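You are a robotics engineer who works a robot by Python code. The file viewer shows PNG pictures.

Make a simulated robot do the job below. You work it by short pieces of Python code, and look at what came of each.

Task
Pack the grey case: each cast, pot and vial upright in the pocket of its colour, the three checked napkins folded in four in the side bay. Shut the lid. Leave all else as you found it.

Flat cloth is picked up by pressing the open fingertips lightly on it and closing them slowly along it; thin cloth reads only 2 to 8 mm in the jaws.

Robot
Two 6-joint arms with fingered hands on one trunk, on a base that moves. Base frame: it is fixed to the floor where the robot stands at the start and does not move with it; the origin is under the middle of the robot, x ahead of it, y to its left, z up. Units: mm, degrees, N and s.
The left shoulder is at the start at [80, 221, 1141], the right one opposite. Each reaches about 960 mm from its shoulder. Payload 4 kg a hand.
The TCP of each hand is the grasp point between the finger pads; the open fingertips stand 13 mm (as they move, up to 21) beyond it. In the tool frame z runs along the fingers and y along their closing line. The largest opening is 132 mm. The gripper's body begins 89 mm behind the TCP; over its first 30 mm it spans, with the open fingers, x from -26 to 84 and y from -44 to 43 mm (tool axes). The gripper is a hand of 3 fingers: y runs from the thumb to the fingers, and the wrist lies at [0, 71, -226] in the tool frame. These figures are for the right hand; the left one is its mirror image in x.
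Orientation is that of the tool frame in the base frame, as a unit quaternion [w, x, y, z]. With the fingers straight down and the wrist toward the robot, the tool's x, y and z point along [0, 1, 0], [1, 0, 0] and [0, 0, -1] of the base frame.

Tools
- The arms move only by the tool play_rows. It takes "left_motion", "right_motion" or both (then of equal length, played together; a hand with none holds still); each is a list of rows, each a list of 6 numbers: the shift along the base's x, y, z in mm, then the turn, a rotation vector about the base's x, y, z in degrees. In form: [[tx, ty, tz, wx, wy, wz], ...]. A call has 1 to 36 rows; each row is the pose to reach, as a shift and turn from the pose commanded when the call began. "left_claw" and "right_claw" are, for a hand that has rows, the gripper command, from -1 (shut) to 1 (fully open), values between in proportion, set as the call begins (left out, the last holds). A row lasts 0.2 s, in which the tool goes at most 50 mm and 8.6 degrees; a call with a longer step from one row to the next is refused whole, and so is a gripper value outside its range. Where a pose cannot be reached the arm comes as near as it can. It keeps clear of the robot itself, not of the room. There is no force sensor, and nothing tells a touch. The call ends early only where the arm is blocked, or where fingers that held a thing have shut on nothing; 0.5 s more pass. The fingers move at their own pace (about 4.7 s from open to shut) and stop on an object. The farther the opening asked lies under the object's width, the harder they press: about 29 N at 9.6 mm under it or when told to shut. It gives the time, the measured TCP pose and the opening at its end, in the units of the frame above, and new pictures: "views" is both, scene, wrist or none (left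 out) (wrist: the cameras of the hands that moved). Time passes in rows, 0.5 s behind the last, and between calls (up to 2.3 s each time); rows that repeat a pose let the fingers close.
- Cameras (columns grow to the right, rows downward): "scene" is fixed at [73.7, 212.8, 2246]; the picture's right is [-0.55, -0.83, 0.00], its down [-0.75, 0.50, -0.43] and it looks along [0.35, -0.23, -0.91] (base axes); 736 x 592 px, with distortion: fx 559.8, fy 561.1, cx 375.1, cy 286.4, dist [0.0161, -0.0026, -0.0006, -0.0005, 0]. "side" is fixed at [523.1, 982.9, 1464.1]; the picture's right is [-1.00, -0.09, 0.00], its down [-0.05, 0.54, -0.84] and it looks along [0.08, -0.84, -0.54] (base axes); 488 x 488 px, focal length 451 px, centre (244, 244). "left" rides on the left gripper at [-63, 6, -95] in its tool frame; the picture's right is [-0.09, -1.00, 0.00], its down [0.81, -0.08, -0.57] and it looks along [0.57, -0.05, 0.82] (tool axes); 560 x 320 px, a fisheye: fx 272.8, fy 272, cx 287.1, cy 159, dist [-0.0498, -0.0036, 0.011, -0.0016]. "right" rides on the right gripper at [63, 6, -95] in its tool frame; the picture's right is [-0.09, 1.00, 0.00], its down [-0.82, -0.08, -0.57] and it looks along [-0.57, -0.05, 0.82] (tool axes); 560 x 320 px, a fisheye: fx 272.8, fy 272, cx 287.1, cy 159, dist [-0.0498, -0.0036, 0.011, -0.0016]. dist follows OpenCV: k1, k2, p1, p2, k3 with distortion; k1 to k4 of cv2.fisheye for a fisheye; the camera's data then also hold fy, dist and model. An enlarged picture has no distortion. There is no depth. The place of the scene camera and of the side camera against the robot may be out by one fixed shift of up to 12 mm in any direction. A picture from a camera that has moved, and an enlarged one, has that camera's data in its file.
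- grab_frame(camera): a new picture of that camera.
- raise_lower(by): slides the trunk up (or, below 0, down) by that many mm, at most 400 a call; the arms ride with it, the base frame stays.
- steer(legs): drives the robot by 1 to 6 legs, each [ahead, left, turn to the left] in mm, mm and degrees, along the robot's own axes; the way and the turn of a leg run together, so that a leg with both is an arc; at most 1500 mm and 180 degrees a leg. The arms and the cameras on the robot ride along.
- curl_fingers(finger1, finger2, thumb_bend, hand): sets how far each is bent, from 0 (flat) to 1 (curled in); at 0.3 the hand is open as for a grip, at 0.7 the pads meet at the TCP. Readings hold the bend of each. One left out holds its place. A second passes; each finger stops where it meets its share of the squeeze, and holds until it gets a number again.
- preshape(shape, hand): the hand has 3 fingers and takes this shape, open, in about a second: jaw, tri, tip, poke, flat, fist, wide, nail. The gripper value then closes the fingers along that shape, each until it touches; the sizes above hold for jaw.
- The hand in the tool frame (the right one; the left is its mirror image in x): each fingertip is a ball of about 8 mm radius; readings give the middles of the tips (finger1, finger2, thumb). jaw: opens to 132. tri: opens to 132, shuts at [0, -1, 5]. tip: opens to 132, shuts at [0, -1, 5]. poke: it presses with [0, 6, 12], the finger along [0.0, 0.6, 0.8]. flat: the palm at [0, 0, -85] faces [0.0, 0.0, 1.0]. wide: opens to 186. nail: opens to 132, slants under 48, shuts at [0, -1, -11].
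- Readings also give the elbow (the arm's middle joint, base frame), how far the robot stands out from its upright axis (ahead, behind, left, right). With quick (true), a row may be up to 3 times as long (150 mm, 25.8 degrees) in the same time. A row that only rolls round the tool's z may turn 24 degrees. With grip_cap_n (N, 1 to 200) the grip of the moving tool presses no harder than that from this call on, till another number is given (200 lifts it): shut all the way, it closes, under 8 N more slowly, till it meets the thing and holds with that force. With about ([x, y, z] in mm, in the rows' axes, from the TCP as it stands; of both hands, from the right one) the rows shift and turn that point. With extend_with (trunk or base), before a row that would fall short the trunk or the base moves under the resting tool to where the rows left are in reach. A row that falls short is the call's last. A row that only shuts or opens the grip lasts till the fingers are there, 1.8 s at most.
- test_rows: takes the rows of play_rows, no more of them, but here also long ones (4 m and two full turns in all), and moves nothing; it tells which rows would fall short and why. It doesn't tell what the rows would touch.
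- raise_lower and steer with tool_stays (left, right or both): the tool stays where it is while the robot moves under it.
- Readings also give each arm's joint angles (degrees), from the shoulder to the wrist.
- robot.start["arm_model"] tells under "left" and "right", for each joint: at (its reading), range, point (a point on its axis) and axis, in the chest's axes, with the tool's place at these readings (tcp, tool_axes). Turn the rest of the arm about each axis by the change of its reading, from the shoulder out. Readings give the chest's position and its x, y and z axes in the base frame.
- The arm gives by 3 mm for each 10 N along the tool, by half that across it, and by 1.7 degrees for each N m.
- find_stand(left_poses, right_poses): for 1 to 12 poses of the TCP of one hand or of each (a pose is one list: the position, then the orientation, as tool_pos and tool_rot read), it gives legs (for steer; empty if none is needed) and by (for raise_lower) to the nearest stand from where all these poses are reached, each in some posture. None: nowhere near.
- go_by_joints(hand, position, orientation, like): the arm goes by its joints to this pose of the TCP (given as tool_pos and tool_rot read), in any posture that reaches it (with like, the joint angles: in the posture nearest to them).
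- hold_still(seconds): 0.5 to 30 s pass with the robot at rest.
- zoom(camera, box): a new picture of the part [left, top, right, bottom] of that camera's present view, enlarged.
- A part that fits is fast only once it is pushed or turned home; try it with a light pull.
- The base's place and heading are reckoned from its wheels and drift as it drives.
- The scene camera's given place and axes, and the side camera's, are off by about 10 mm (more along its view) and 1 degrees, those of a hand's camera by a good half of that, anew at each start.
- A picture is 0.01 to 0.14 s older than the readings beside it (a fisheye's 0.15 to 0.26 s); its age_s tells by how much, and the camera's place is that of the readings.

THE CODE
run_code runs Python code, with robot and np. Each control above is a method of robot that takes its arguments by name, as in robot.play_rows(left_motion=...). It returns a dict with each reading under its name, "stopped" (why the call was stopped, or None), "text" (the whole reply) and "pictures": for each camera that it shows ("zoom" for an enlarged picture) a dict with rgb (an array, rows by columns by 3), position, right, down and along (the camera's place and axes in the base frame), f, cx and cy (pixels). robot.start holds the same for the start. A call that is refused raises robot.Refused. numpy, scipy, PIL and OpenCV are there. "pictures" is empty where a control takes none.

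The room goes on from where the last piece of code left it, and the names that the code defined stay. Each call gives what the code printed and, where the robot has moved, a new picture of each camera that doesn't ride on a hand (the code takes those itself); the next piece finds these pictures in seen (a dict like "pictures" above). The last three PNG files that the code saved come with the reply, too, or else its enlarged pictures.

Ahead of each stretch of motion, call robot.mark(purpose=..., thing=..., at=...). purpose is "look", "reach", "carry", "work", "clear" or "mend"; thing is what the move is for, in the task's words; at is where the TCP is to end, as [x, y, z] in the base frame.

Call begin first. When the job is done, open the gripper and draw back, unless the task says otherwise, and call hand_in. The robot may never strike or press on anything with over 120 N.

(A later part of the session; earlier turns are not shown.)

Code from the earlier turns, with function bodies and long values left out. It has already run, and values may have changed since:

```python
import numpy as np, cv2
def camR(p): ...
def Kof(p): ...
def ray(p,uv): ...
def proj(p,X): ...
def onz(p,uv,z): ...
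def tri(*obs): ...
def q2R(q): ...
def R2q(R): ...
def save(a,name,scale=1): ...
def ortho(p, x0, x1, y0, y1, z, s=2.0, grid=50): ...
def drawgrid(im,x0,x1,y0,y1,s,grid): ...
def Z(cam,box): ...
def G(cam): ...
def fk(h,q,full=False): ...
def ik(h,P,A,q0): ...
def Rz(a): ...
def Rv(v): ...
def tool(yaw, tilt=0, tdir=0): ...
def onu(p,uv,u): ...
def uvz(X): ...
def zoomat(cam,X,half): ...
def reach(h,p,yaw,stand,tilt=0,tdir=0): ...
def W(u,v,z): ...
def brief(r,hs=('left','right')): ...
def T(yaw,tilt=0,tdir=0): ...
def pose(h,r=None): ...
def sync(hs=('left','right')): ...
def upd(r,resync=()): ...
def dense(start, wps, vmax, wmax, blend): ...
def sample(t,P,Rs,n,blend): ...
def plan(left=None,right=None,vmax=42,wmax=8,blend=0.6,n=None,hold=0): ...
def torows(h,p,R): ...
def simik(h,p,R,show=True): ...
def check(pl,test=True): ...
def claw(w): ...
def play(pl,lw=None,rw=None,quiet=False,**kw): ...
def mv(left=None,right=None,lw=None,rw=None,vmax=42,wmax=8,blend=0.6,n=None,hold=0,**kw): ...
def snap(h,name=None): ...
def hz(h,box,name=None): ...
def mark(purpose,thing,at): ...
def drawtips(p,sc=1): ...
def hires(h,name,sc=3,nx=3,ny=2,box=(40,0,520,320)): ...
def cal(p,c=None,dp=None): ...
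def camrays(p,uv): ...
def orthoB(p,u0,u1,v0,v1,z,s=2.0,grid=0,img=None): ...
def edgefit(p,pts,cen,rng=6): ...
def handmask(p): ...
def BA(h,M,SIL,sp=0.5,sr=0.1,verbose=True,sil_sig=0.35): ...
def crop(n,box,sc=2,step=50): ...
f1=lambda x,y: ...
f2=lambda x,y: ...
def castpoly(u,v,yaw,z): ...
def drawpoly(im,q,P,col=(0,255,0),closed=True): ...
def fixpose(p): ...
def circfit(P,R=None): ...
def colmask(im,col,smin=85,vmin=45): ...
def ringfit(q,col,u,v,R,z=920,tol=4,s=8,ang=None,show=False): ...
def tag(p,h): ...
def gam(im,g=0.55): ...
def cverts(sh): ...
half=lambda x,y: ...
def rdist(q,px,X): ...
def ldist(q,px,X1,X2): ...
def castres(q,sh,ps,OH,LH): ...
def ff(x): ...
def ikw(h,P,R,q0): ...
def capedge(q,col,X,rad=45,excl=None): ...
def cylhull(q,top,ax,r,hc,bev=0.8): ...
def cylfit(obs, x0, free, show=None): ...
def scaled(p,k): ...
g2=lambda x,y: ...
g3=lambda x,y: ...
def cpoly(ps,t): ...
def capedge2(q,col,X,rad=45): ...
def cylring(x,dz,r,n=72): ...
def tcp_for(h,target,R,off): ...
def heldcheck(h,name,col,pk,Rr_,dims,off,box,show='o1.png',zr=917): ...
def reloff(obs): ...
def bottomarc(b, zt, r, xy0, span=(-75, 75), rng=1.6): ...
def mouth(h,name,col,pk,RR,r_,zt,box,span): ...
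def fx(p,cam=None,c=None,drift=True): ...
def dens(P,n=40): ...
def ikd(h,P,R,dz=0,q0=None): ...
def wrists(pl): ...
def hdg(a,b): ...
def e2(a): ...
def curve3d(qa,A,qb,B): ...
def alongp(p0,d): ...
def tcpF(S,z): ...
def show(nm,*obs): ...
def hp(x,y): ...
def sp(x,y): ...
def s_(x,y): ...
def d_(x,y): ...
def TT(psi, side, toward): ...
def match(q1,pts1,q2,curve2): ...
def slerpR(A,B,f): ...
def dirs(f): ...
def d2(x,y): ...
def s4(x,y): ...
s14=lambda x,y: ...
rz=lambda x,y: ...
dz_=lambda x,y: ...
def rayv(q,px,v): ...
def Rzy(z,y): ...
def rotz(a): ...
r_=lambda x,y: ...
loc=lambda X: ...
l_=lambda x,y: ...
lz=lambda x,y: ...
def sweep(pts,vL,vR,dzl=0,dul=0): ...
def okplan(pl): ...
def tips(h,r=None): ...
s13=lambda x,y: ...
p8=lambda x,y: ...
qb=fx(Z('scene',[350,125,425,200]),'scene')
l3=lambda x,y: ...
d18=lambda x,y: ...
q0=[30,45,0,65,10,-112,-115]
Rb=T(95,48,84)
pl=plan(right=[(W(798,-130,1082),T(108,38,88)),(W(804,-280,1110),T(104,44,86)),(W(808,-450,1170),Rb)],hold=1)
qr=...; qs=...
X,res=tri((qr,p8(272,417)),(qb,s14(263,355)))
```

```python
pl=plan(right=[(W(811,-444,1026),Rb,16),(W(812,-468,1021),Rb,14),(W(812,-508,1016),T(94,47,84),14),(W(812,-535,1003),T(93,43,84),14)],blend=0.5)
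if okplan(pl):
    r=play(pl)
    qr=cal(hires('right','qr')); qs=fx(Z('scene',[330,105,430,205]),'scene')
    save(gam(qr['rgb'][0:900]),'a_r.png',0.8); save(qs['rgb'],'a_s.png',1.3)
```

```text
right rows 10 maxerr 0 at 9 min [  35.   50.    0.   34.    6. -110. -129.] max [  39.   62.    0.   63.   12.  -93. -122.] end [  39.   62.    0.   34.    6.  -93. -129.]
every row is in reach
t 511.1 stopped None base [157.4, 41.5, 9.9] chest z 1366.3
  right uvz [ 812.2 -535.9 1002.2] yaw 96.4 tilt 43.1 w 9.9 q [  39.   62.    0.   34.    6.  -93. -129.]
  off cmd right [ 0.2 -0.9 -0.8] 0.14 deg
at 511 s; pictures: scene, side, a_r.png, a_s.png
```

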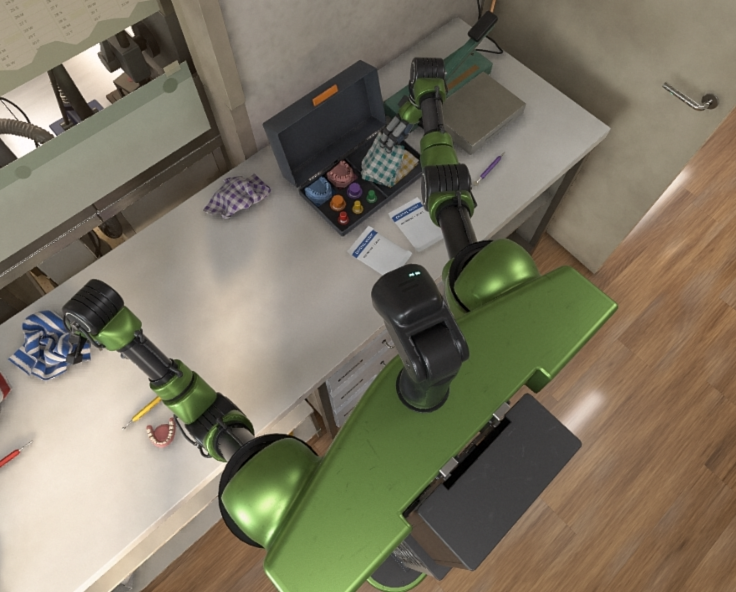

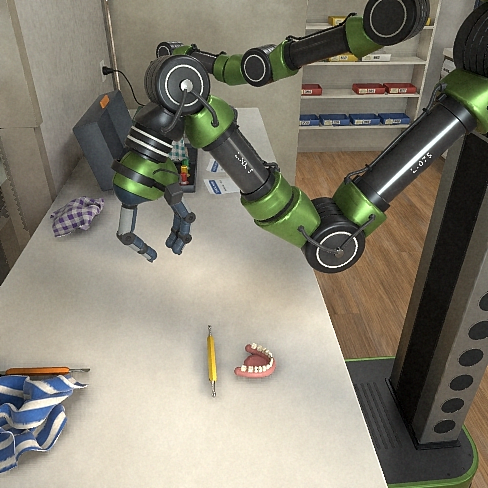

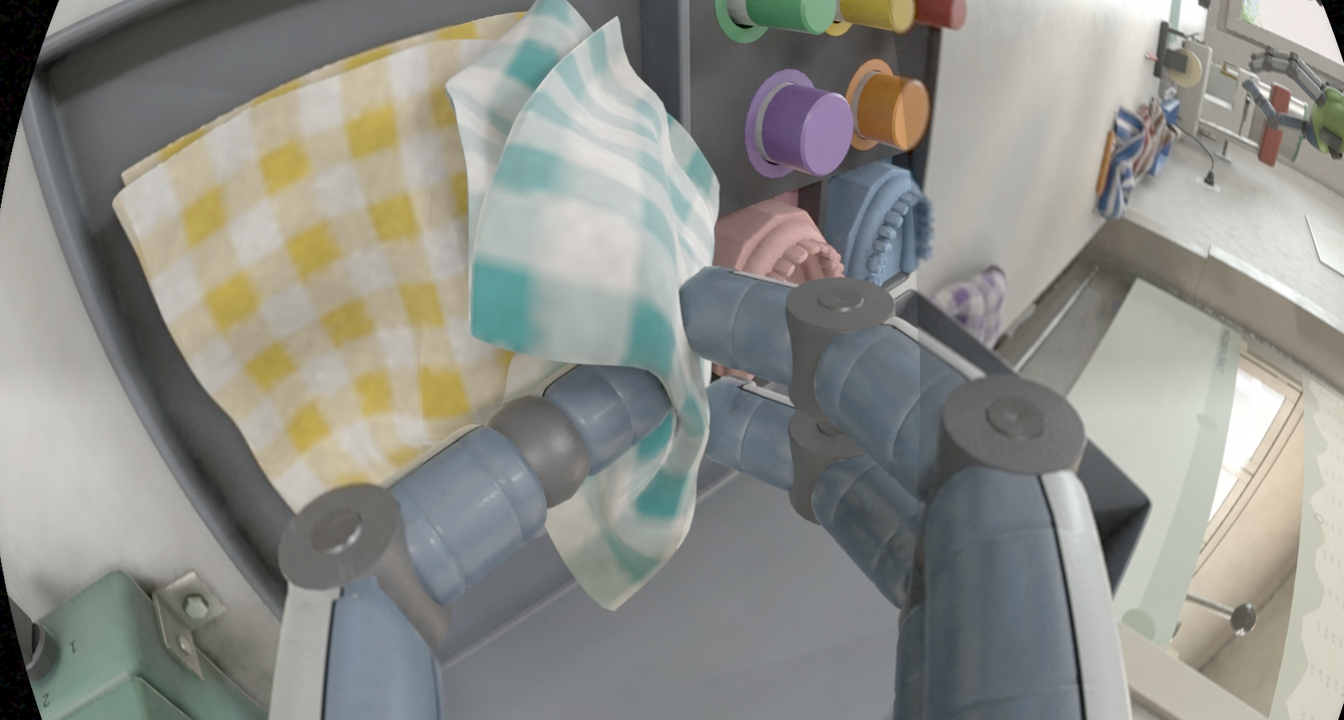

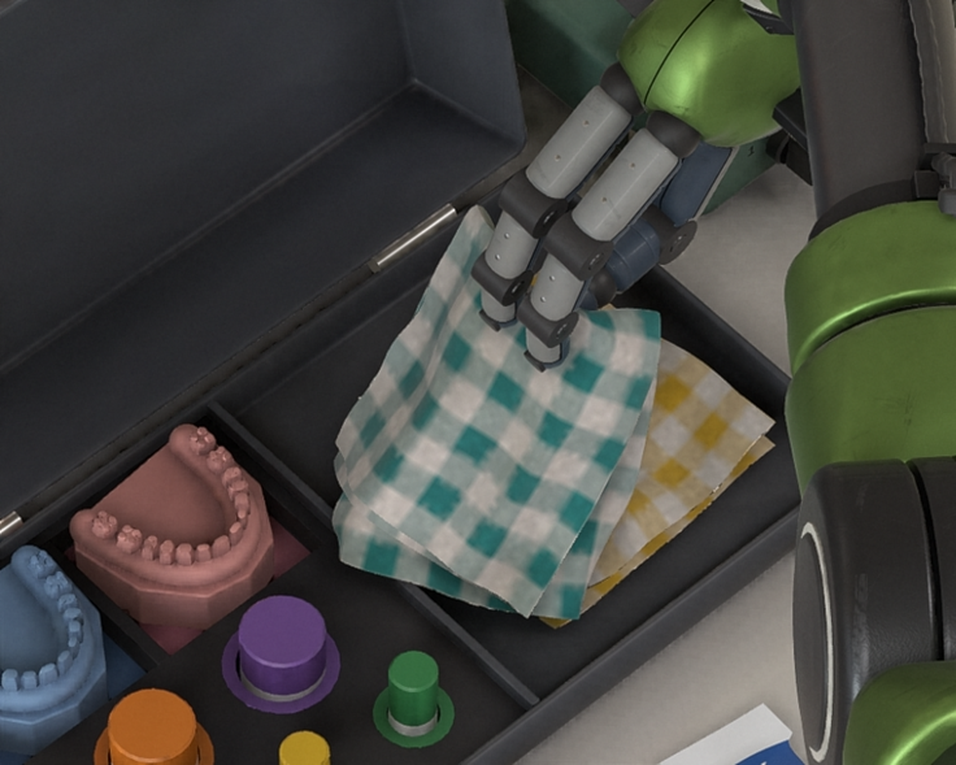

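```python
Re=T(91,29,86)
pl=plan(right=[(W(812,-560,988),T(92,37,84),13),(W(812,-577,966),T(91,31,86),12),(W(812,-578,950),Re,10)],blend=0.5)
if okplan(pl):
    r=play(pl)
    qr=cal(hires('right','qr')); qs=fx(Z('scene',[340,115,430,205]),'scene')
    save(gam(qr['rgb'][0:900]),'a_r.png',0.8); save(qs['rgb'],'a_s.png',1.3)
```

```text
right rows 7 maxerr 0 at 2 min [  38.   62.    0.   22.   -7.  -91. -129.] max [  39.   65.    0.   33.    4.  -78. -126.] end [  38.   65.    0.   22.   -7.  -78. -126.]
every row is in reach
t 513.9 stopped None base [157.4, 41.5, 9.9] chest z 1366.3
  right uvz [ 812.4 -578.3  949.5] yaw 91.8 tilt 29.0 w 9.9 q [  38.   64.    0.   23.   -8.  -78. -127.]
  off cmd right [ 0.4 -0.3 -0.5] 0.17 deg
at 514 s; pictures: scene, side, a_r.png, a_s.png
```

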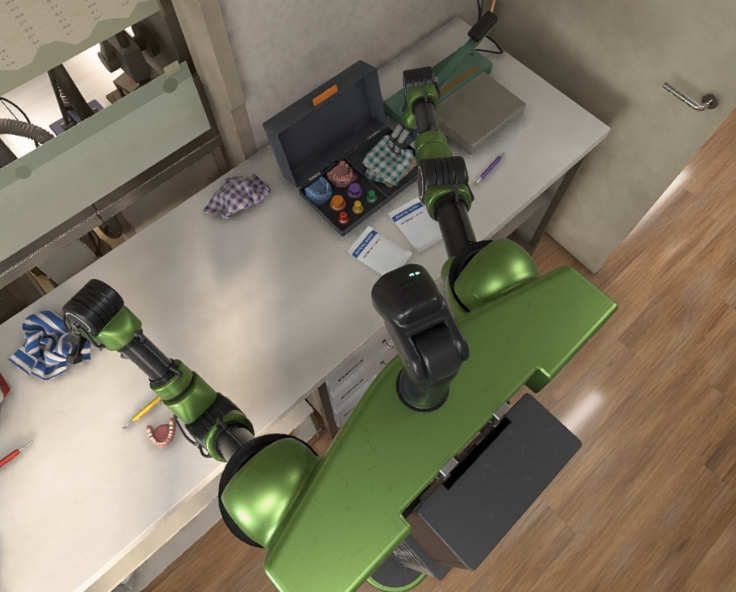

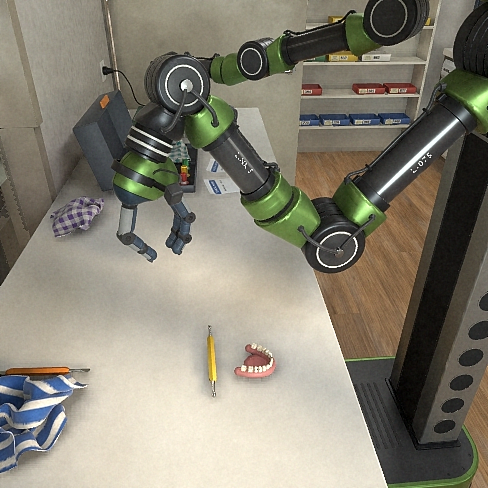

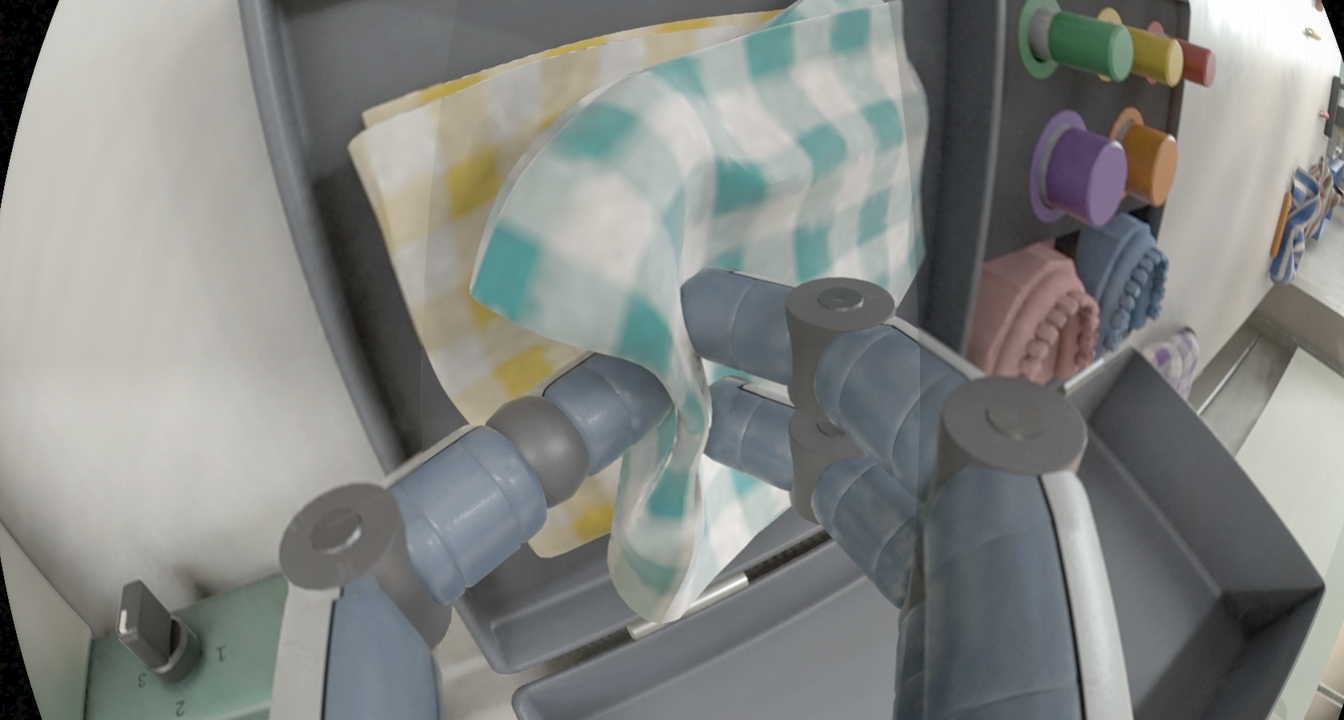

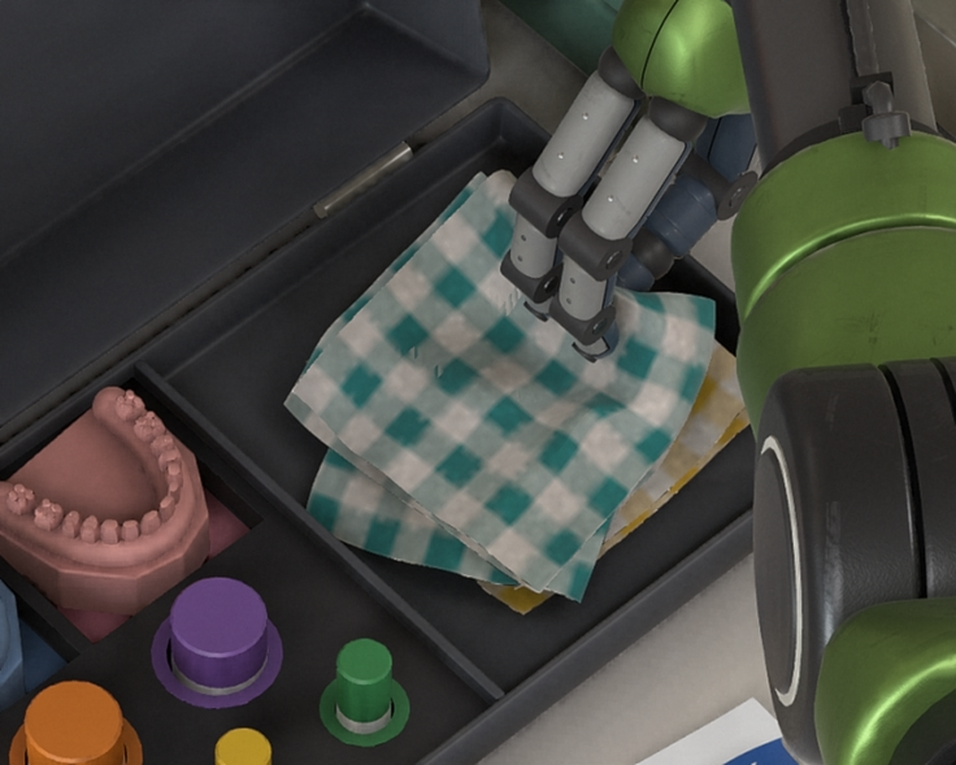

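```python
pl=plan(right=[(W(810,-596,955),Re,10),(W(808,-611,968),T(91,24,86),12),(W(805,-610,1000),T(91,14,86),16),(W(805,-570,1030),T(95,14,86),20)],blend=0.5)
if okplan(pl):
    mark('clear','teal checked napkin',W(805,-570,1030))
    r=mv(right=[(W(812,-578,950),Re)],n=1,hold=1,rw=20)
    r=play(pl)
    qr=cal(hires('right','qr')); qs=fx(Z('scene',[340,115,430,205]),'scene')
    save(gam(qr['rgb'][0:900]),'a_r.png',0.8); save(qs['rgb'],'a_s.png',1.3)
```

```text
right rows 9 maxerr 3 at 1 min [  33.   52.    0.   12.  -20.  -95. -132.] max [  39.   71.    0.   61.   -8.  -72. -126.] end [  33.   52.    0.   61.  -19.  -95. -132.]
right hand would fall short: row 2 (row 2: the arm is stretched; short by 10.0 mm and 0.0 degrees; another posture of the arm reaches the last pose; with extend_with the robot looks for a place from which the rows are in reach)
at 514 s; pictures: scene, side
```

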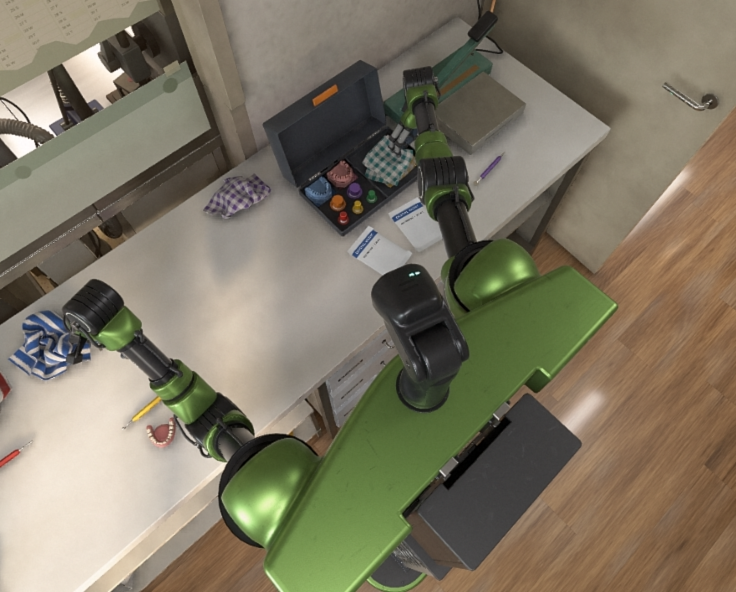

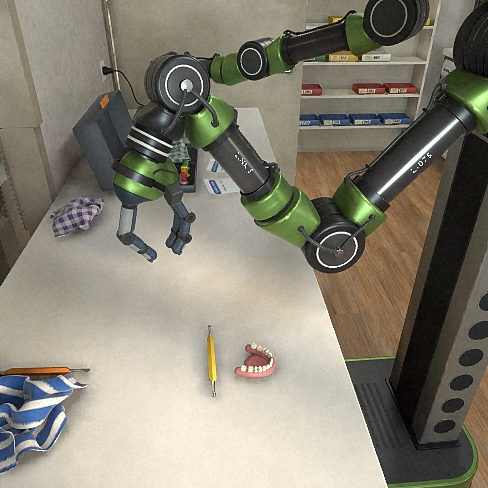

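```python
pl=plan(right=[(W(810,-596,953),T(91,22,86),10),(W(808,-612,962),T(91,16,86),12),(W(805,-612,1000),T(91,12,86),16),(W(805,-570,1030),T(95,14,86),20)],blend=0.5)
if okplan(pl):
    mark('clear','teal checked napkin',W(805,-570,1030))
    r=mv(right=[(W(812,-578,950),Re)],n=1,hold=1,rw=20)
    pl=plan(right=[(W(810,-596,953),T(91,22,86),10),(W(808,-612,962),T(91,16,86),12),(W(805,-612,1000),T(91,12,86),16),(W(805,-570,1030),T(95,14,86),20)],blend=0.5)
    r=play(pl)
    qr=cal(hires('right','qr')); qs=fx(Z('scene',[340,115,430,205]),'scene')
    save(gam(qr['rgb'][0:900]),'a_r.png',0.8); save(qs['rgb'],'a_s.png',1.3)
```

```text
right rows 9 maxerr 0 at 2 min [  33.   52.    0.   28.  -21.  -95. -132.] max [  38.   62.    0.   61.  -10.  -79. -126.] end [  33.   52.    0.   61.  -19.  -95. -132.]
every row is in reach
t 515.1 stopped None base [157.4, 41.5, 9.9] chest z 1366.3
  right uvz [ 812.3 -578.   949.5] yaw 91.8 tilt 29.0 w 20.6 q [  38.   64.    0.   23.   -8.  -78. -127.]
  off cmd right [ 0.3 -0.  -0.5] 0.17 deg
t 518.2 stopped None base [157.4, 41.5, 9.9] chest z 1366.3
  right uvz [ 805.3 -570.5 1029.8] yaw 95.0 tilt 14.2 w 20.6 q [  34.   52.    0.   61.  -19.  -95. -132.]
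  off cmd right [ 0.3 -0.5 -0.2] 0.47 deg
at 518 s; pictures: scene, side, a_r.png, a_s.png
```

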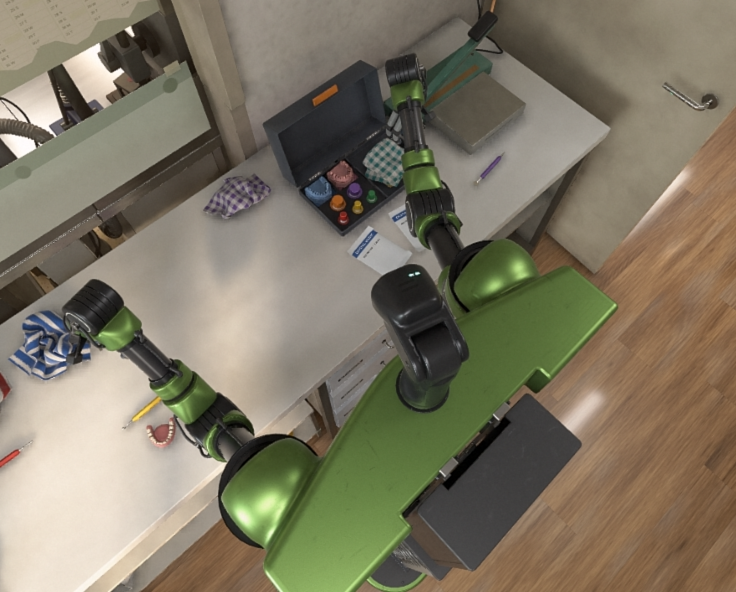

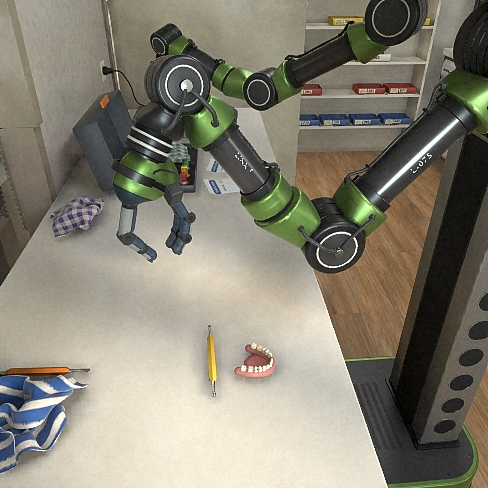

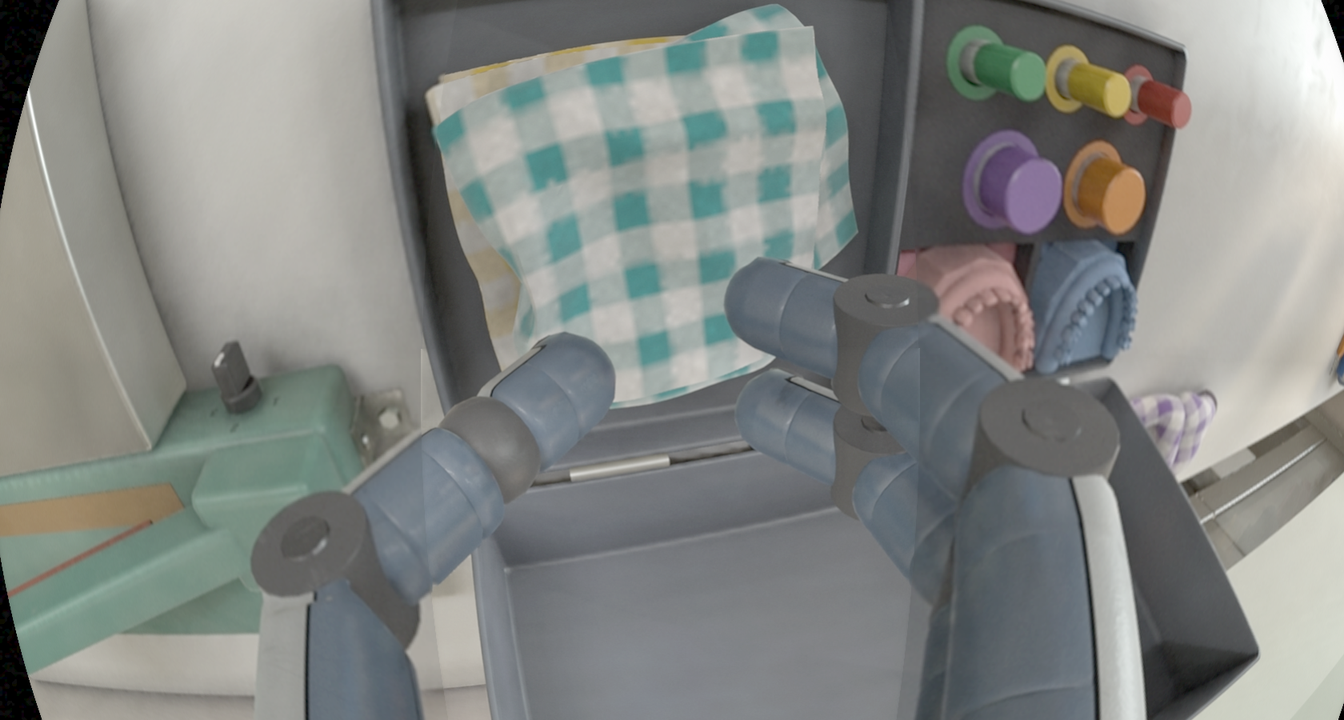

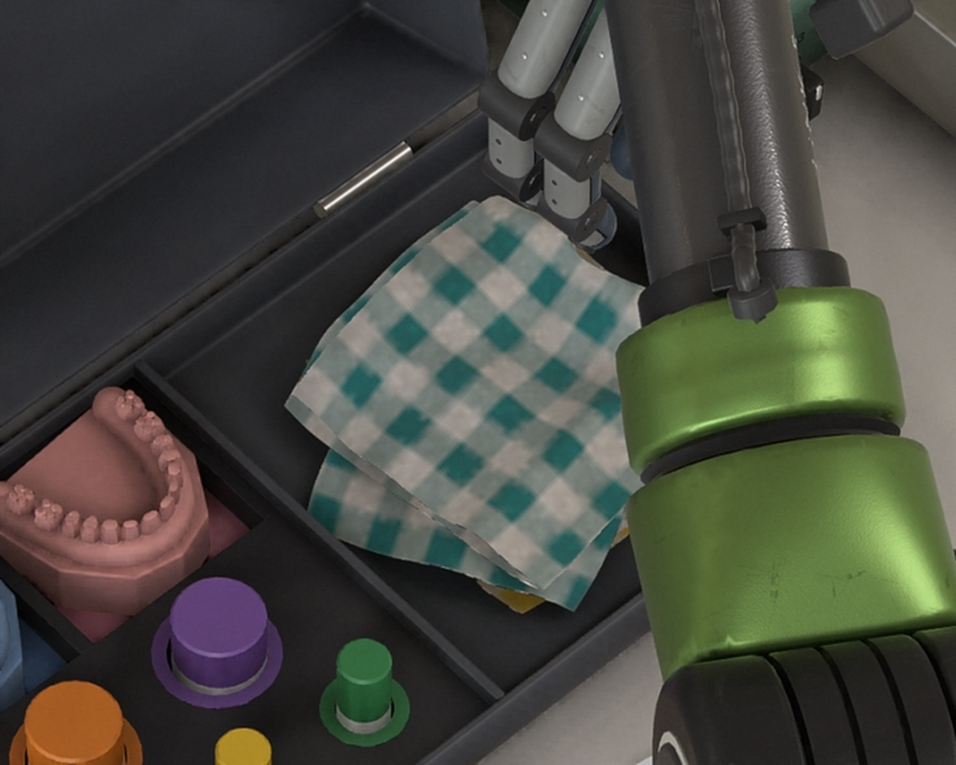

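```python
for n,a,b in [('top near',(813,26),(540,593)),('bot near',(778,5),(574,611)),('T3',(857,232),(308,512))]:
    X,res=tri((qr,p8(*a)),(qs,s13(*b))); print(n,np.round(uvz(X),1),np.round(res,1))
# dark squares of the top layer
rr=[(760,45),(685,55),(603,70),(522,92),(448,130),(768,112),(697,130),(622,147),(545,165),(478,200),(773,183),(705,196),(632,210),(562,238),(775,243),(712,267),(645,280),(573,302),(653,348),(715,325)]
ss=[(565,550),(603,500),(508,503),(550,447),(458,463),(503,408),(556,375),(408,425),(455,375),(503,335),(596,320),(358,383),(403,332),(453,288),(548,285),(500,240),(607,405)]
for b in ss:
    best=min(((tri((qr,p8(*a)),(qs,s13(*b))),a) for a in rr),key=lambda t:sum(t[0][1])+0.08*abs(t[0][0][2]-940))
    print(b,best[1],np.round(uvz(best[0][0]),1),np.round(best[0][1],1))
for z in (925,935): print('Wc',uvz(onz(qs,s13(285,403),z)),'crestfar',uvz(onz(qs,s13(495,196),z+15)),'crest near',uvz(onz(qr,p8(432,130),z+10)))
```

```text
top near [ 751.5 -498.5  921.3] [1.4 1.4]
bot near [ 744.4 -507.   910.9] [2.3 2.3]
T3 [ 833.7 -470.1  910. ] [0.5 0.5]
(565, 550) (760, 45) [ 758.4 -516.7  921.5] [1.5 1.5]
(603, 500) (685, 55) [ 762.4 -540.4  922.3] [0. 0.]
(508, 503) (768, 112) [ 781.9 -514.4  925.1] [0. 0.]
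(550, 447) (697, 130) [ 786.2 -538.7  929.2] [0.6 0.6]
(458, 463) (773, 183) [ 805.5 -512.8  926.3] [0.7 0.7]
(503, 408) (705, 196) [ 807.6 -537.   931.3] [0.5 0.5]
(556, 375) (632, 210) [ 808.1 -560.5  930.1] [1.4 1.4]
(408, 425) (775, 243) [ 827.9 -511.2  926.5] [0.3 0.3]
(455, 375) (775, 243) [ 816.2 -522.1  953.8] [0.5 0.5]
(503, 335) (775, 243) [ 804.8 -531.8  977.6] [0.1 0.1]
(596, 320) (562, 238) [ 811.9 -583.   936.5] [1.2 1.2]
(358, 383) (715, 325) [ 869.9 -525.4  900.9] [3.1 3.1]
(403, 332) (715, 325) [ 854.5 -534.   931.5] [0.1 0.1]
(453, 288) (653, 348) [ 855.2 -557.1  936.6] [1.5 1.5]
(548, 285) (645, 280) [ 815.9 -563.5  966.7] [0.2 0.2]
(500, 240) (653, 348) [ 837.3 -562.8  969.2] [1.2 1.2]
(607, 405) (622, 147) [ 786.6 -563.   932.1] [1.7 1.7]
Wc [ 863.4 -487.5  925. ] crestfar [ 870.4 -592.5  940. ] crest near [ 774.  -616.4  935. ]
Wc [ 857.7 -482.4  935. ] crestfar [ 864.6 -586.4  950. ] crest near [ 772.2 -614.9  945. ]
at 518 s; pictures: none, as the robot has not moved
```

```python
qs2=fx(Z('scene',[358,155,408,195]),'scene'); save(gam(qs2['rgb']),'a_s.png',1.4)
save(gam(qr['rgb'][0:420,840:1160]),'a_r.png',2.8)
```

```text
at 518 s; pictures: a_s.png, a_r.png
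```

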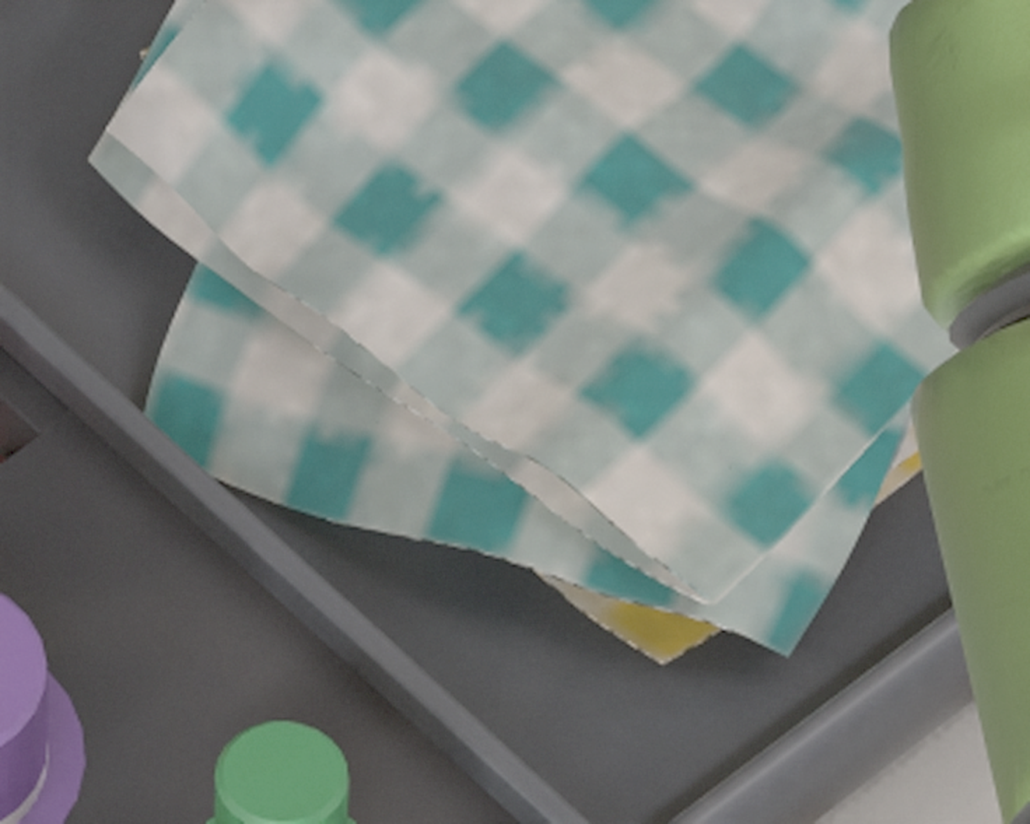

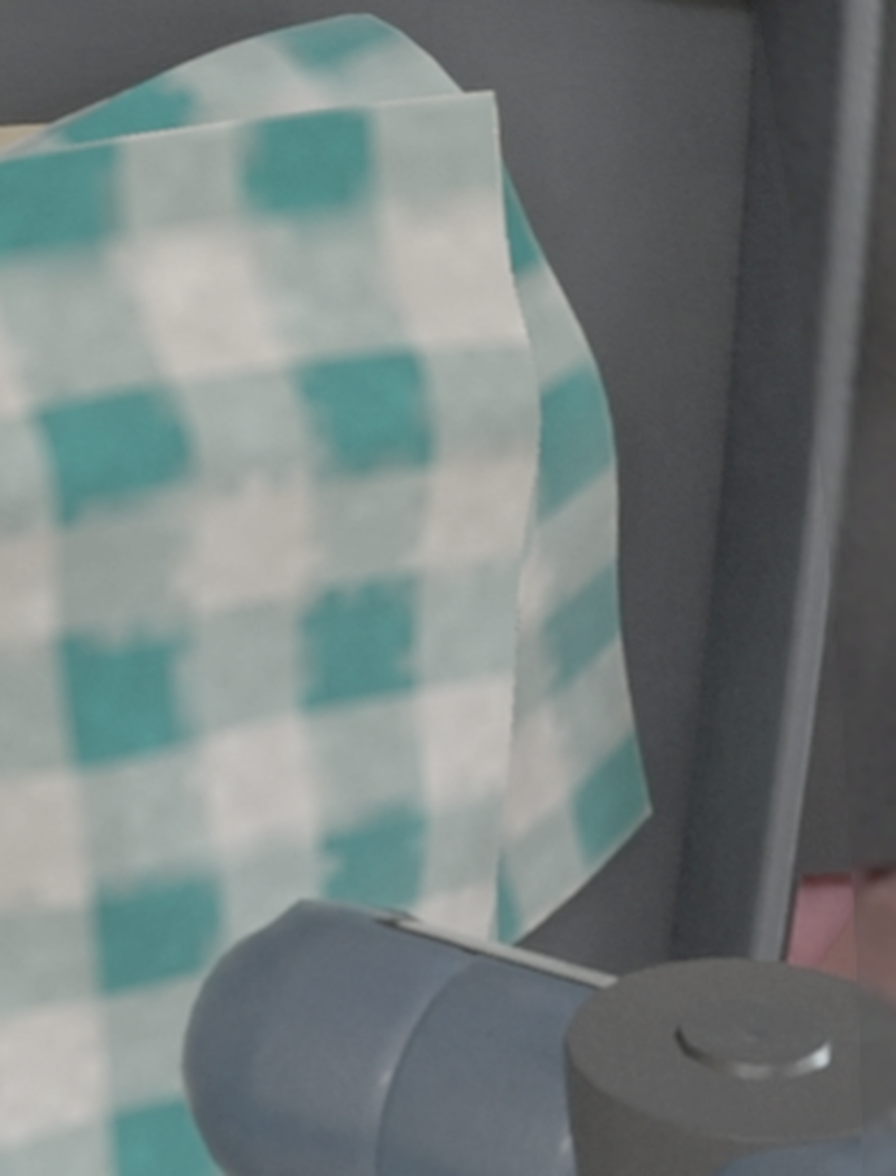

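```python
rz=lambda x,y:(840+x/2.8,y/2.8)
for n,p,z in [('T3',(652,812),904),('dark00',(612,800),904),('white11',(545,770),906),('m10',(600,715),905),('dark20',(585,635),907),('top edge',(500,860),921),('top edge2',(520,640),921),('div foot',(675,900),903),('div top',(765,900),921)]:
    print(n,np.round(uvz(onz(qr,rz(*p),z)),1))
for tl in (10,17,24):
    for p in [(828,-483,918),(850,-485,918),(828,-483,970)]:
        q_,e=ikd('right',W(*p),T(95,tl,-85)); print(tl,p,np.round(q_),round(e,1))
```

```text
T3 [ 837.1 -465.9  904. ]
dark00 [ 835.2 -471.3  904. ]
white11 [ 830.  -481.2  906. ]
m10 [ 824.2 -474.3  905. ]
dark20 [ 813.8 -478.   907. ]
top edge [ 833.4 -493.2  921. ]
top edge2 [ 809.1 -492.6  921. ]
div foot [ 849.3 -461.   903. ]
div top [ 841.1 -459.9  921. ]
10 (828, -483, 918) [  17.   36.    0.   67.  -46.  -83. -114.] 0.0
10 (850, -485, 918) [  17.   40.    0.   60.  -46.  -81. -112.] 0.0
10 (828, -483, 970) [  17.   38.    0.   73.  -45.  -88. -120.] 0.0
17 (828, -483, 918) [  15.   34.    0.   68.  -53.  -81. -111.] 0.0
17 (850, -485, 918) [  15.   39.    0.   61.  -54.  -79. -108.] 0.0
17 (828, -483, 970) [  15.   36.    0.   74.  -53.  -86. -117.] 0.0
24 (828, -483, 918) [  13.   33.    0.   68.  -61.  -79. -107.] 0.0
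24 (850, -485, 918) [  13.   37.    0.   61.  -61.  -78. -104.] 0.0
24 (828, -483, 970) [  13.   34.    0.   74.  -60.  -83. -114.] 0.0
at 518 s; pictures: none, as the robot has not moved
```

```python
mark('mend','teal checked napkin',W(828,-480,925))
r=robot.preshape(shape='poke',hand='right'); upd(r)
print(np.round(r['right_fingertips'],1),r['right_bend'],r['right_gripper_width'])
Rp=T(95,14,-85)
ft=np.array(r['right_fingertips']); print(np.round(uvz(ft@Rp.T),1))
qr=cal(hires('right','qr')); save(gam(qr['rgb']),'a_r.png',0.8)
```

```text
[[ 12.3  13.9 -20. ]
 [-11.6  13.1 -19.6]
 [  0.2  23.2 -12.8]] [0.74, 0.74, 0.78] 0.0
[[-13.9  17.2  16. ]
 [ 10.   18.4  15.8]
 [ -2.4  25.5   6.8]]
at 520 s; pictures: scene, side, a_r.png
```

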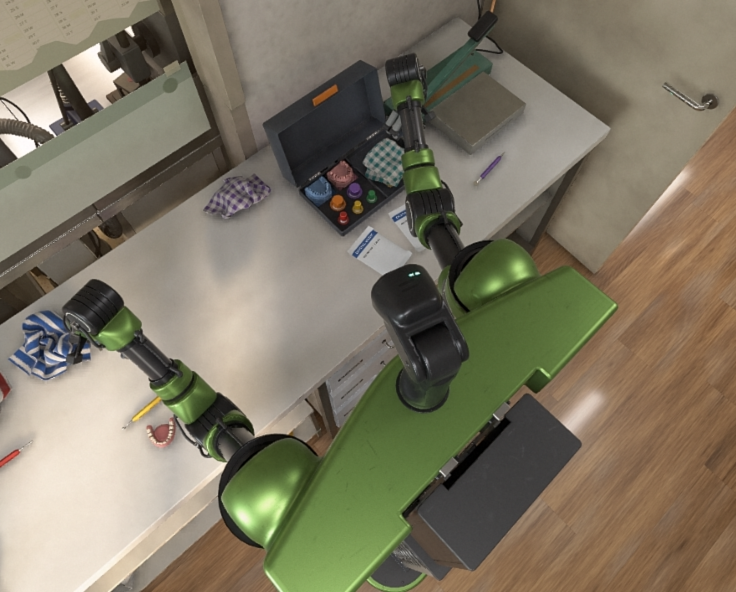

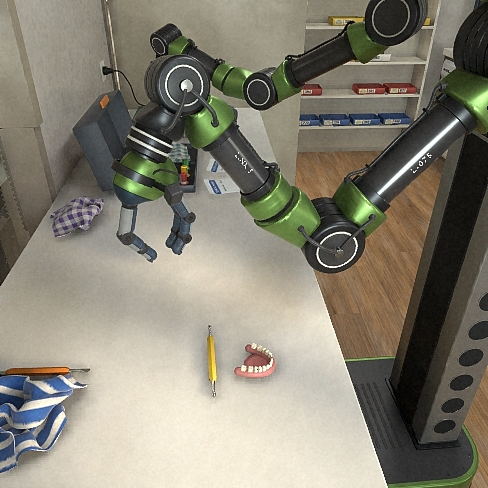

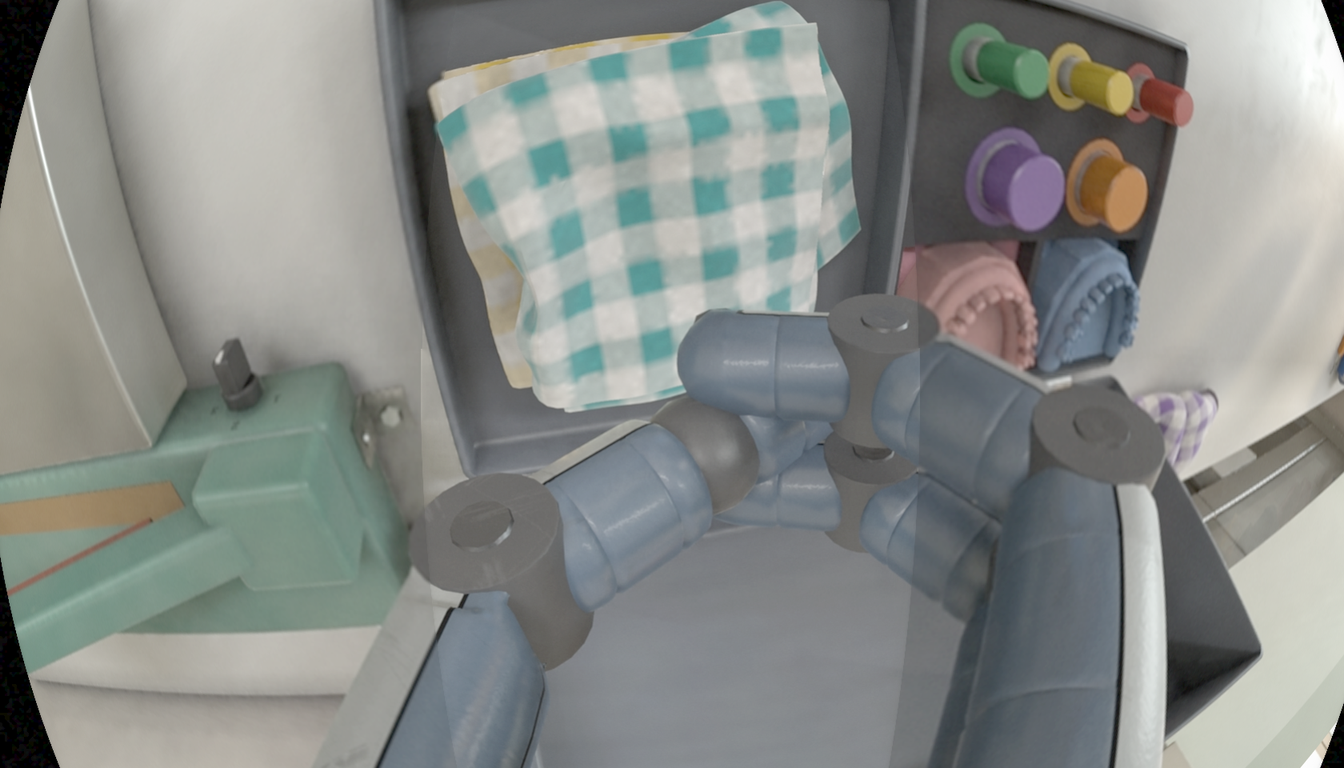

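```python
r=robot.hold_still(seconds=1.0); upd(r)
print(np.round(r['right_fingertips'],1),r['right_bend'],r['right_gripper_width'],r['right_shape'])
print(r['text'][-900:])
```

```text
[[ 12.6  15.7 -22.6]
 [-12.1  15.1 -23.5]
 [ -0.1  25.6 -17.3]] [0.74, 0.74, 0.85] 0.0 poke
100.9]
left_tool_rot: [0.033, 0.903, -0.425, -0.041]
left_gripper_width: 22.2
left_shape: jaw
left_bend: [0.64, 0.64, 0.63]
left_fingertips: [[-11.2, 19.2, 5.1], [11.8, 18.0, 4.6], [0.4, -18.4, 4.4]]
left_joint angles: [5.0, 34.7, 0.0, 109.1, -16.8, -111.5, -167.0]
left_elbow: [438.0, 338.0, 1080.0]
right_tool_pos: [887.3, -432.1, 1029.8]
right_tool_rot: [0.001, -0.122, 0.985, 0.124]
right_gripper_width: 0.0
right_shape: poke
right_bend: [0.74, 0.74, 0.85]
right_fingertips: [[12.6, 15.7, -22.6], [-12.1, 15.1, -23.5], [-0.1, 25.6, -17.3]]
right_joint angles: [33.5, 52.5, 0.0, 60.9, -19.2, -95.0, -131.9]
right_elbow: [571.0, -288.0, 1168.0]
trunk travel left (down, up): [-618.0, 222.0]
robot x, y, heading: [157.4, 41.5, 9.9]
stands out: [680.0, 290.0, 370.0, 670.0]
chest position: [165.0, 43.4, 1366.3]
chest axes: [[0.985, 0.1723, -0.0034], [-0.1723, 0.985, 0.0009], [0.0035, -0.0003, 1.0]]
at 521 s; pictures: scene, side
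```

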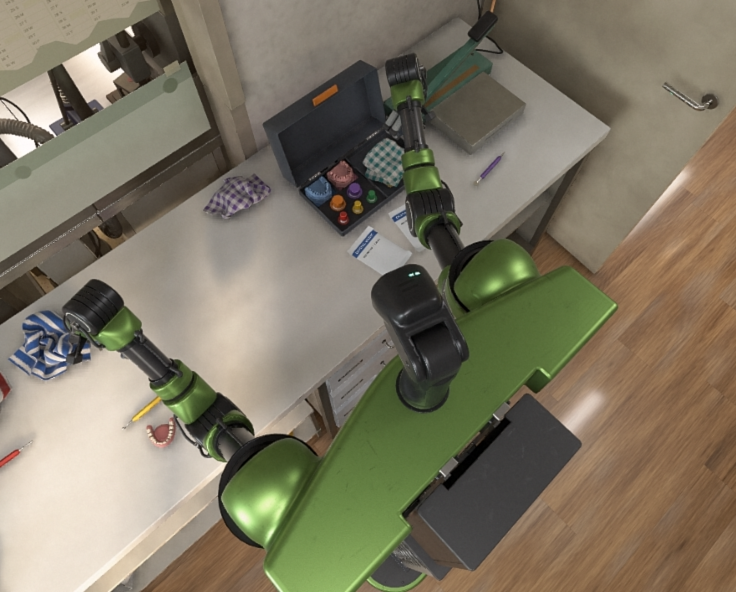

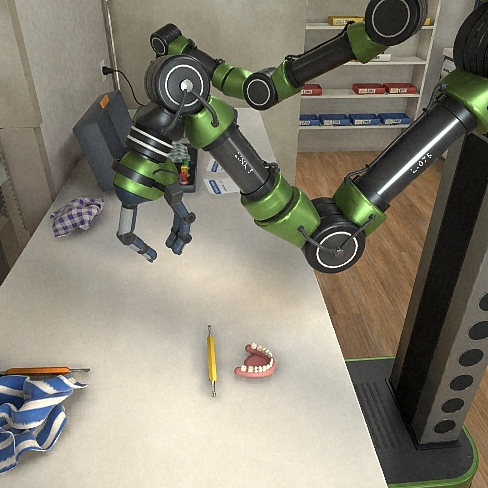

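```python
pl=plan(right=[(W(822,-495,985),T(95,8,-85))],n=6,hold=2)
if okplan(pl):
    r=play(pl,rw=132,grip_cap_n=200)
    print(np.round(r['right_fingertips'],1),r['right_bend'],r['right_gripper_width'],r['right_shape']); print(tips('right'))
    qr=cal(hires('right','qr')); save(gam(qr['rgb']),'a_r.png',0.8)
```

```text
right rows 8 maxerr 0 at 3 min [  19.   39.    0.   65.  -43.  -94. -131.] max [  31.   49.    0.   74.  -23.  -89. -123.] end [  19.   39.    0.   74.  -43.  -89. -123.]
every row is in reach
t 522.6 stopped None base [157.4, 41.5, 9.9] chest z 1366.3
  right uvz [ 821.6 -494.8  984.8] yaw 95.0 tilt 8.1 w 0.0 q [  19.   39.    0.   75.  -43.  -90. -123.]
  off cmd right [-0.4  0.2 -0.2] 0.33 deg
[[ 11.8  14.5 -25. ]
 [-11.4  14.6 -24.1]
 [  0.   24.8 -18.1]] [0.75, 0.75, 0.89] 0.0 poke
[[ 808.5 -478.  1007.6]
 [ 831.6 -476.  1006.6]
 [ 819.4 -467.8  999.2]]
at 523 s; pictures: scene, side, a_r.png
```

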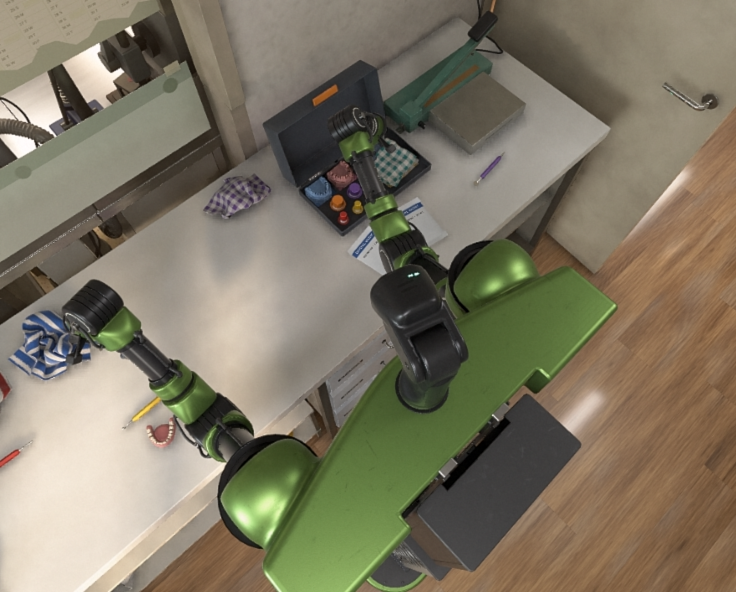

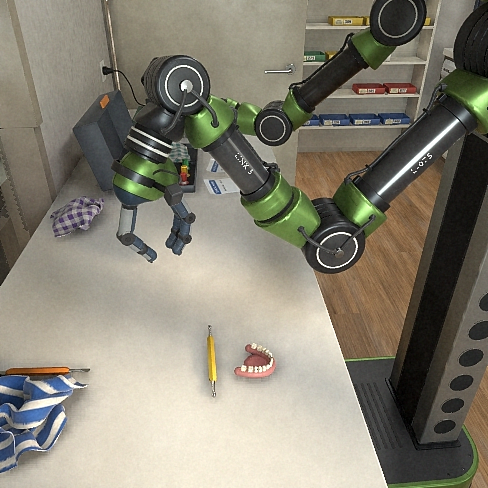

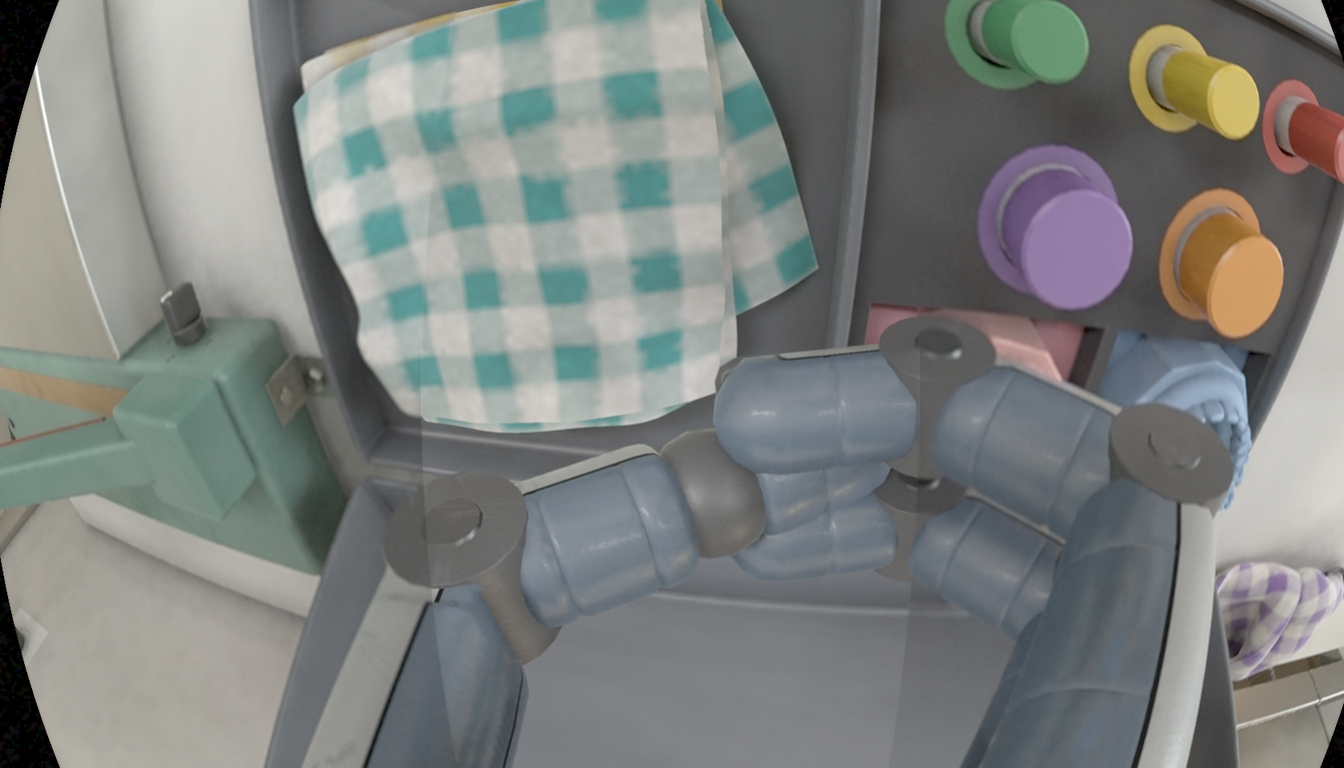

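```python
r=robot.preshape(shape='jaw',hand='right'); upd(r)
print(np.round(r['right_fingertips'],1),r['right_bend'],r['right_gripper_width'],r['right_shape'])
if r['right_gripper_width']<100:
    r=robot.hold_still(seconds=1.0); upd(r)
    print(np.round(r['right_fingertips'],1),r['right_bend'],r['right_gripper_width'],r['right_shape'])
```

```text
[[ 12.2  75.7   6.5]
 [-11.4  73.7   6. ]
 [  0.4 -74.4   6.3]] [0.28, 0.3, 0.18] 132.0 jaw
at 524 s; pictures: scene, side
```

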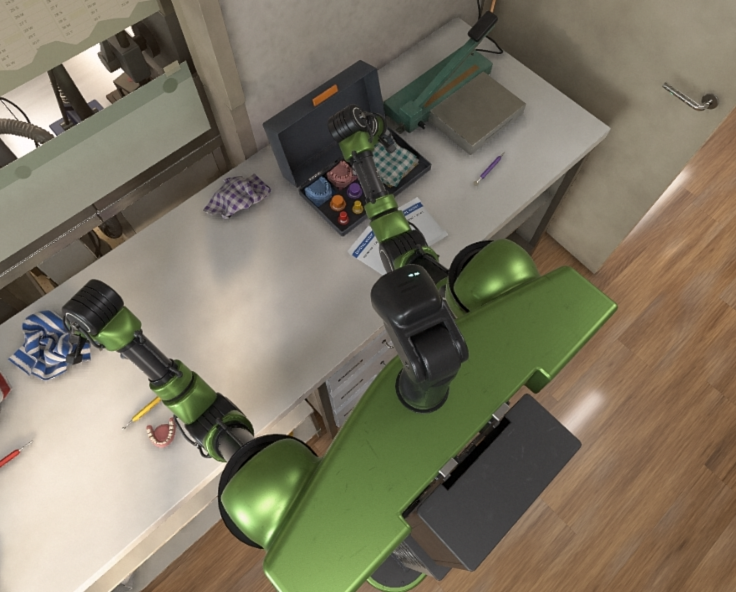

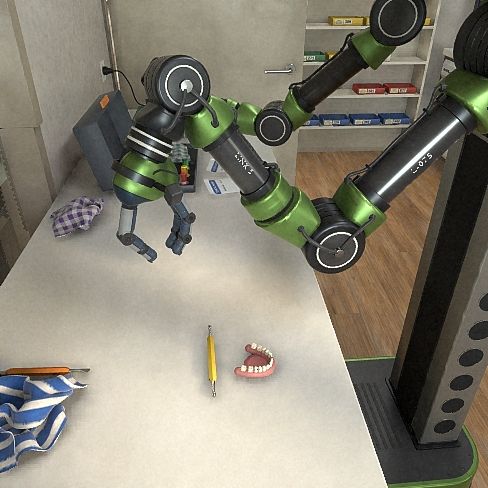

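```python
r=robot.preshape(shape='poke',hand='right'); upd(r)
print(np.round(r['right_fingertips'],1),r['right_bend'],r['right_gripper_width'],r['right_shape']); print(tips('right'))
qr=cal(hires('right','qr')); save(gam(qr['rgb']),'a_r.png',0.8)
```

```text
[[ 12.1  13.6 -20.4]
 [-11.6  13.6 -21.6]
 [  0.1  24.8 -14. ]] [0.75, 0.75, 0.79] 0.0 poke
[[ 808.3 -479.7 1003.1]
 [ 831.9 -477.5 1004.2]
 [ 819.4 -468.5  995.1]]
at 525 s; pictures: scene, side, a_r.png
```

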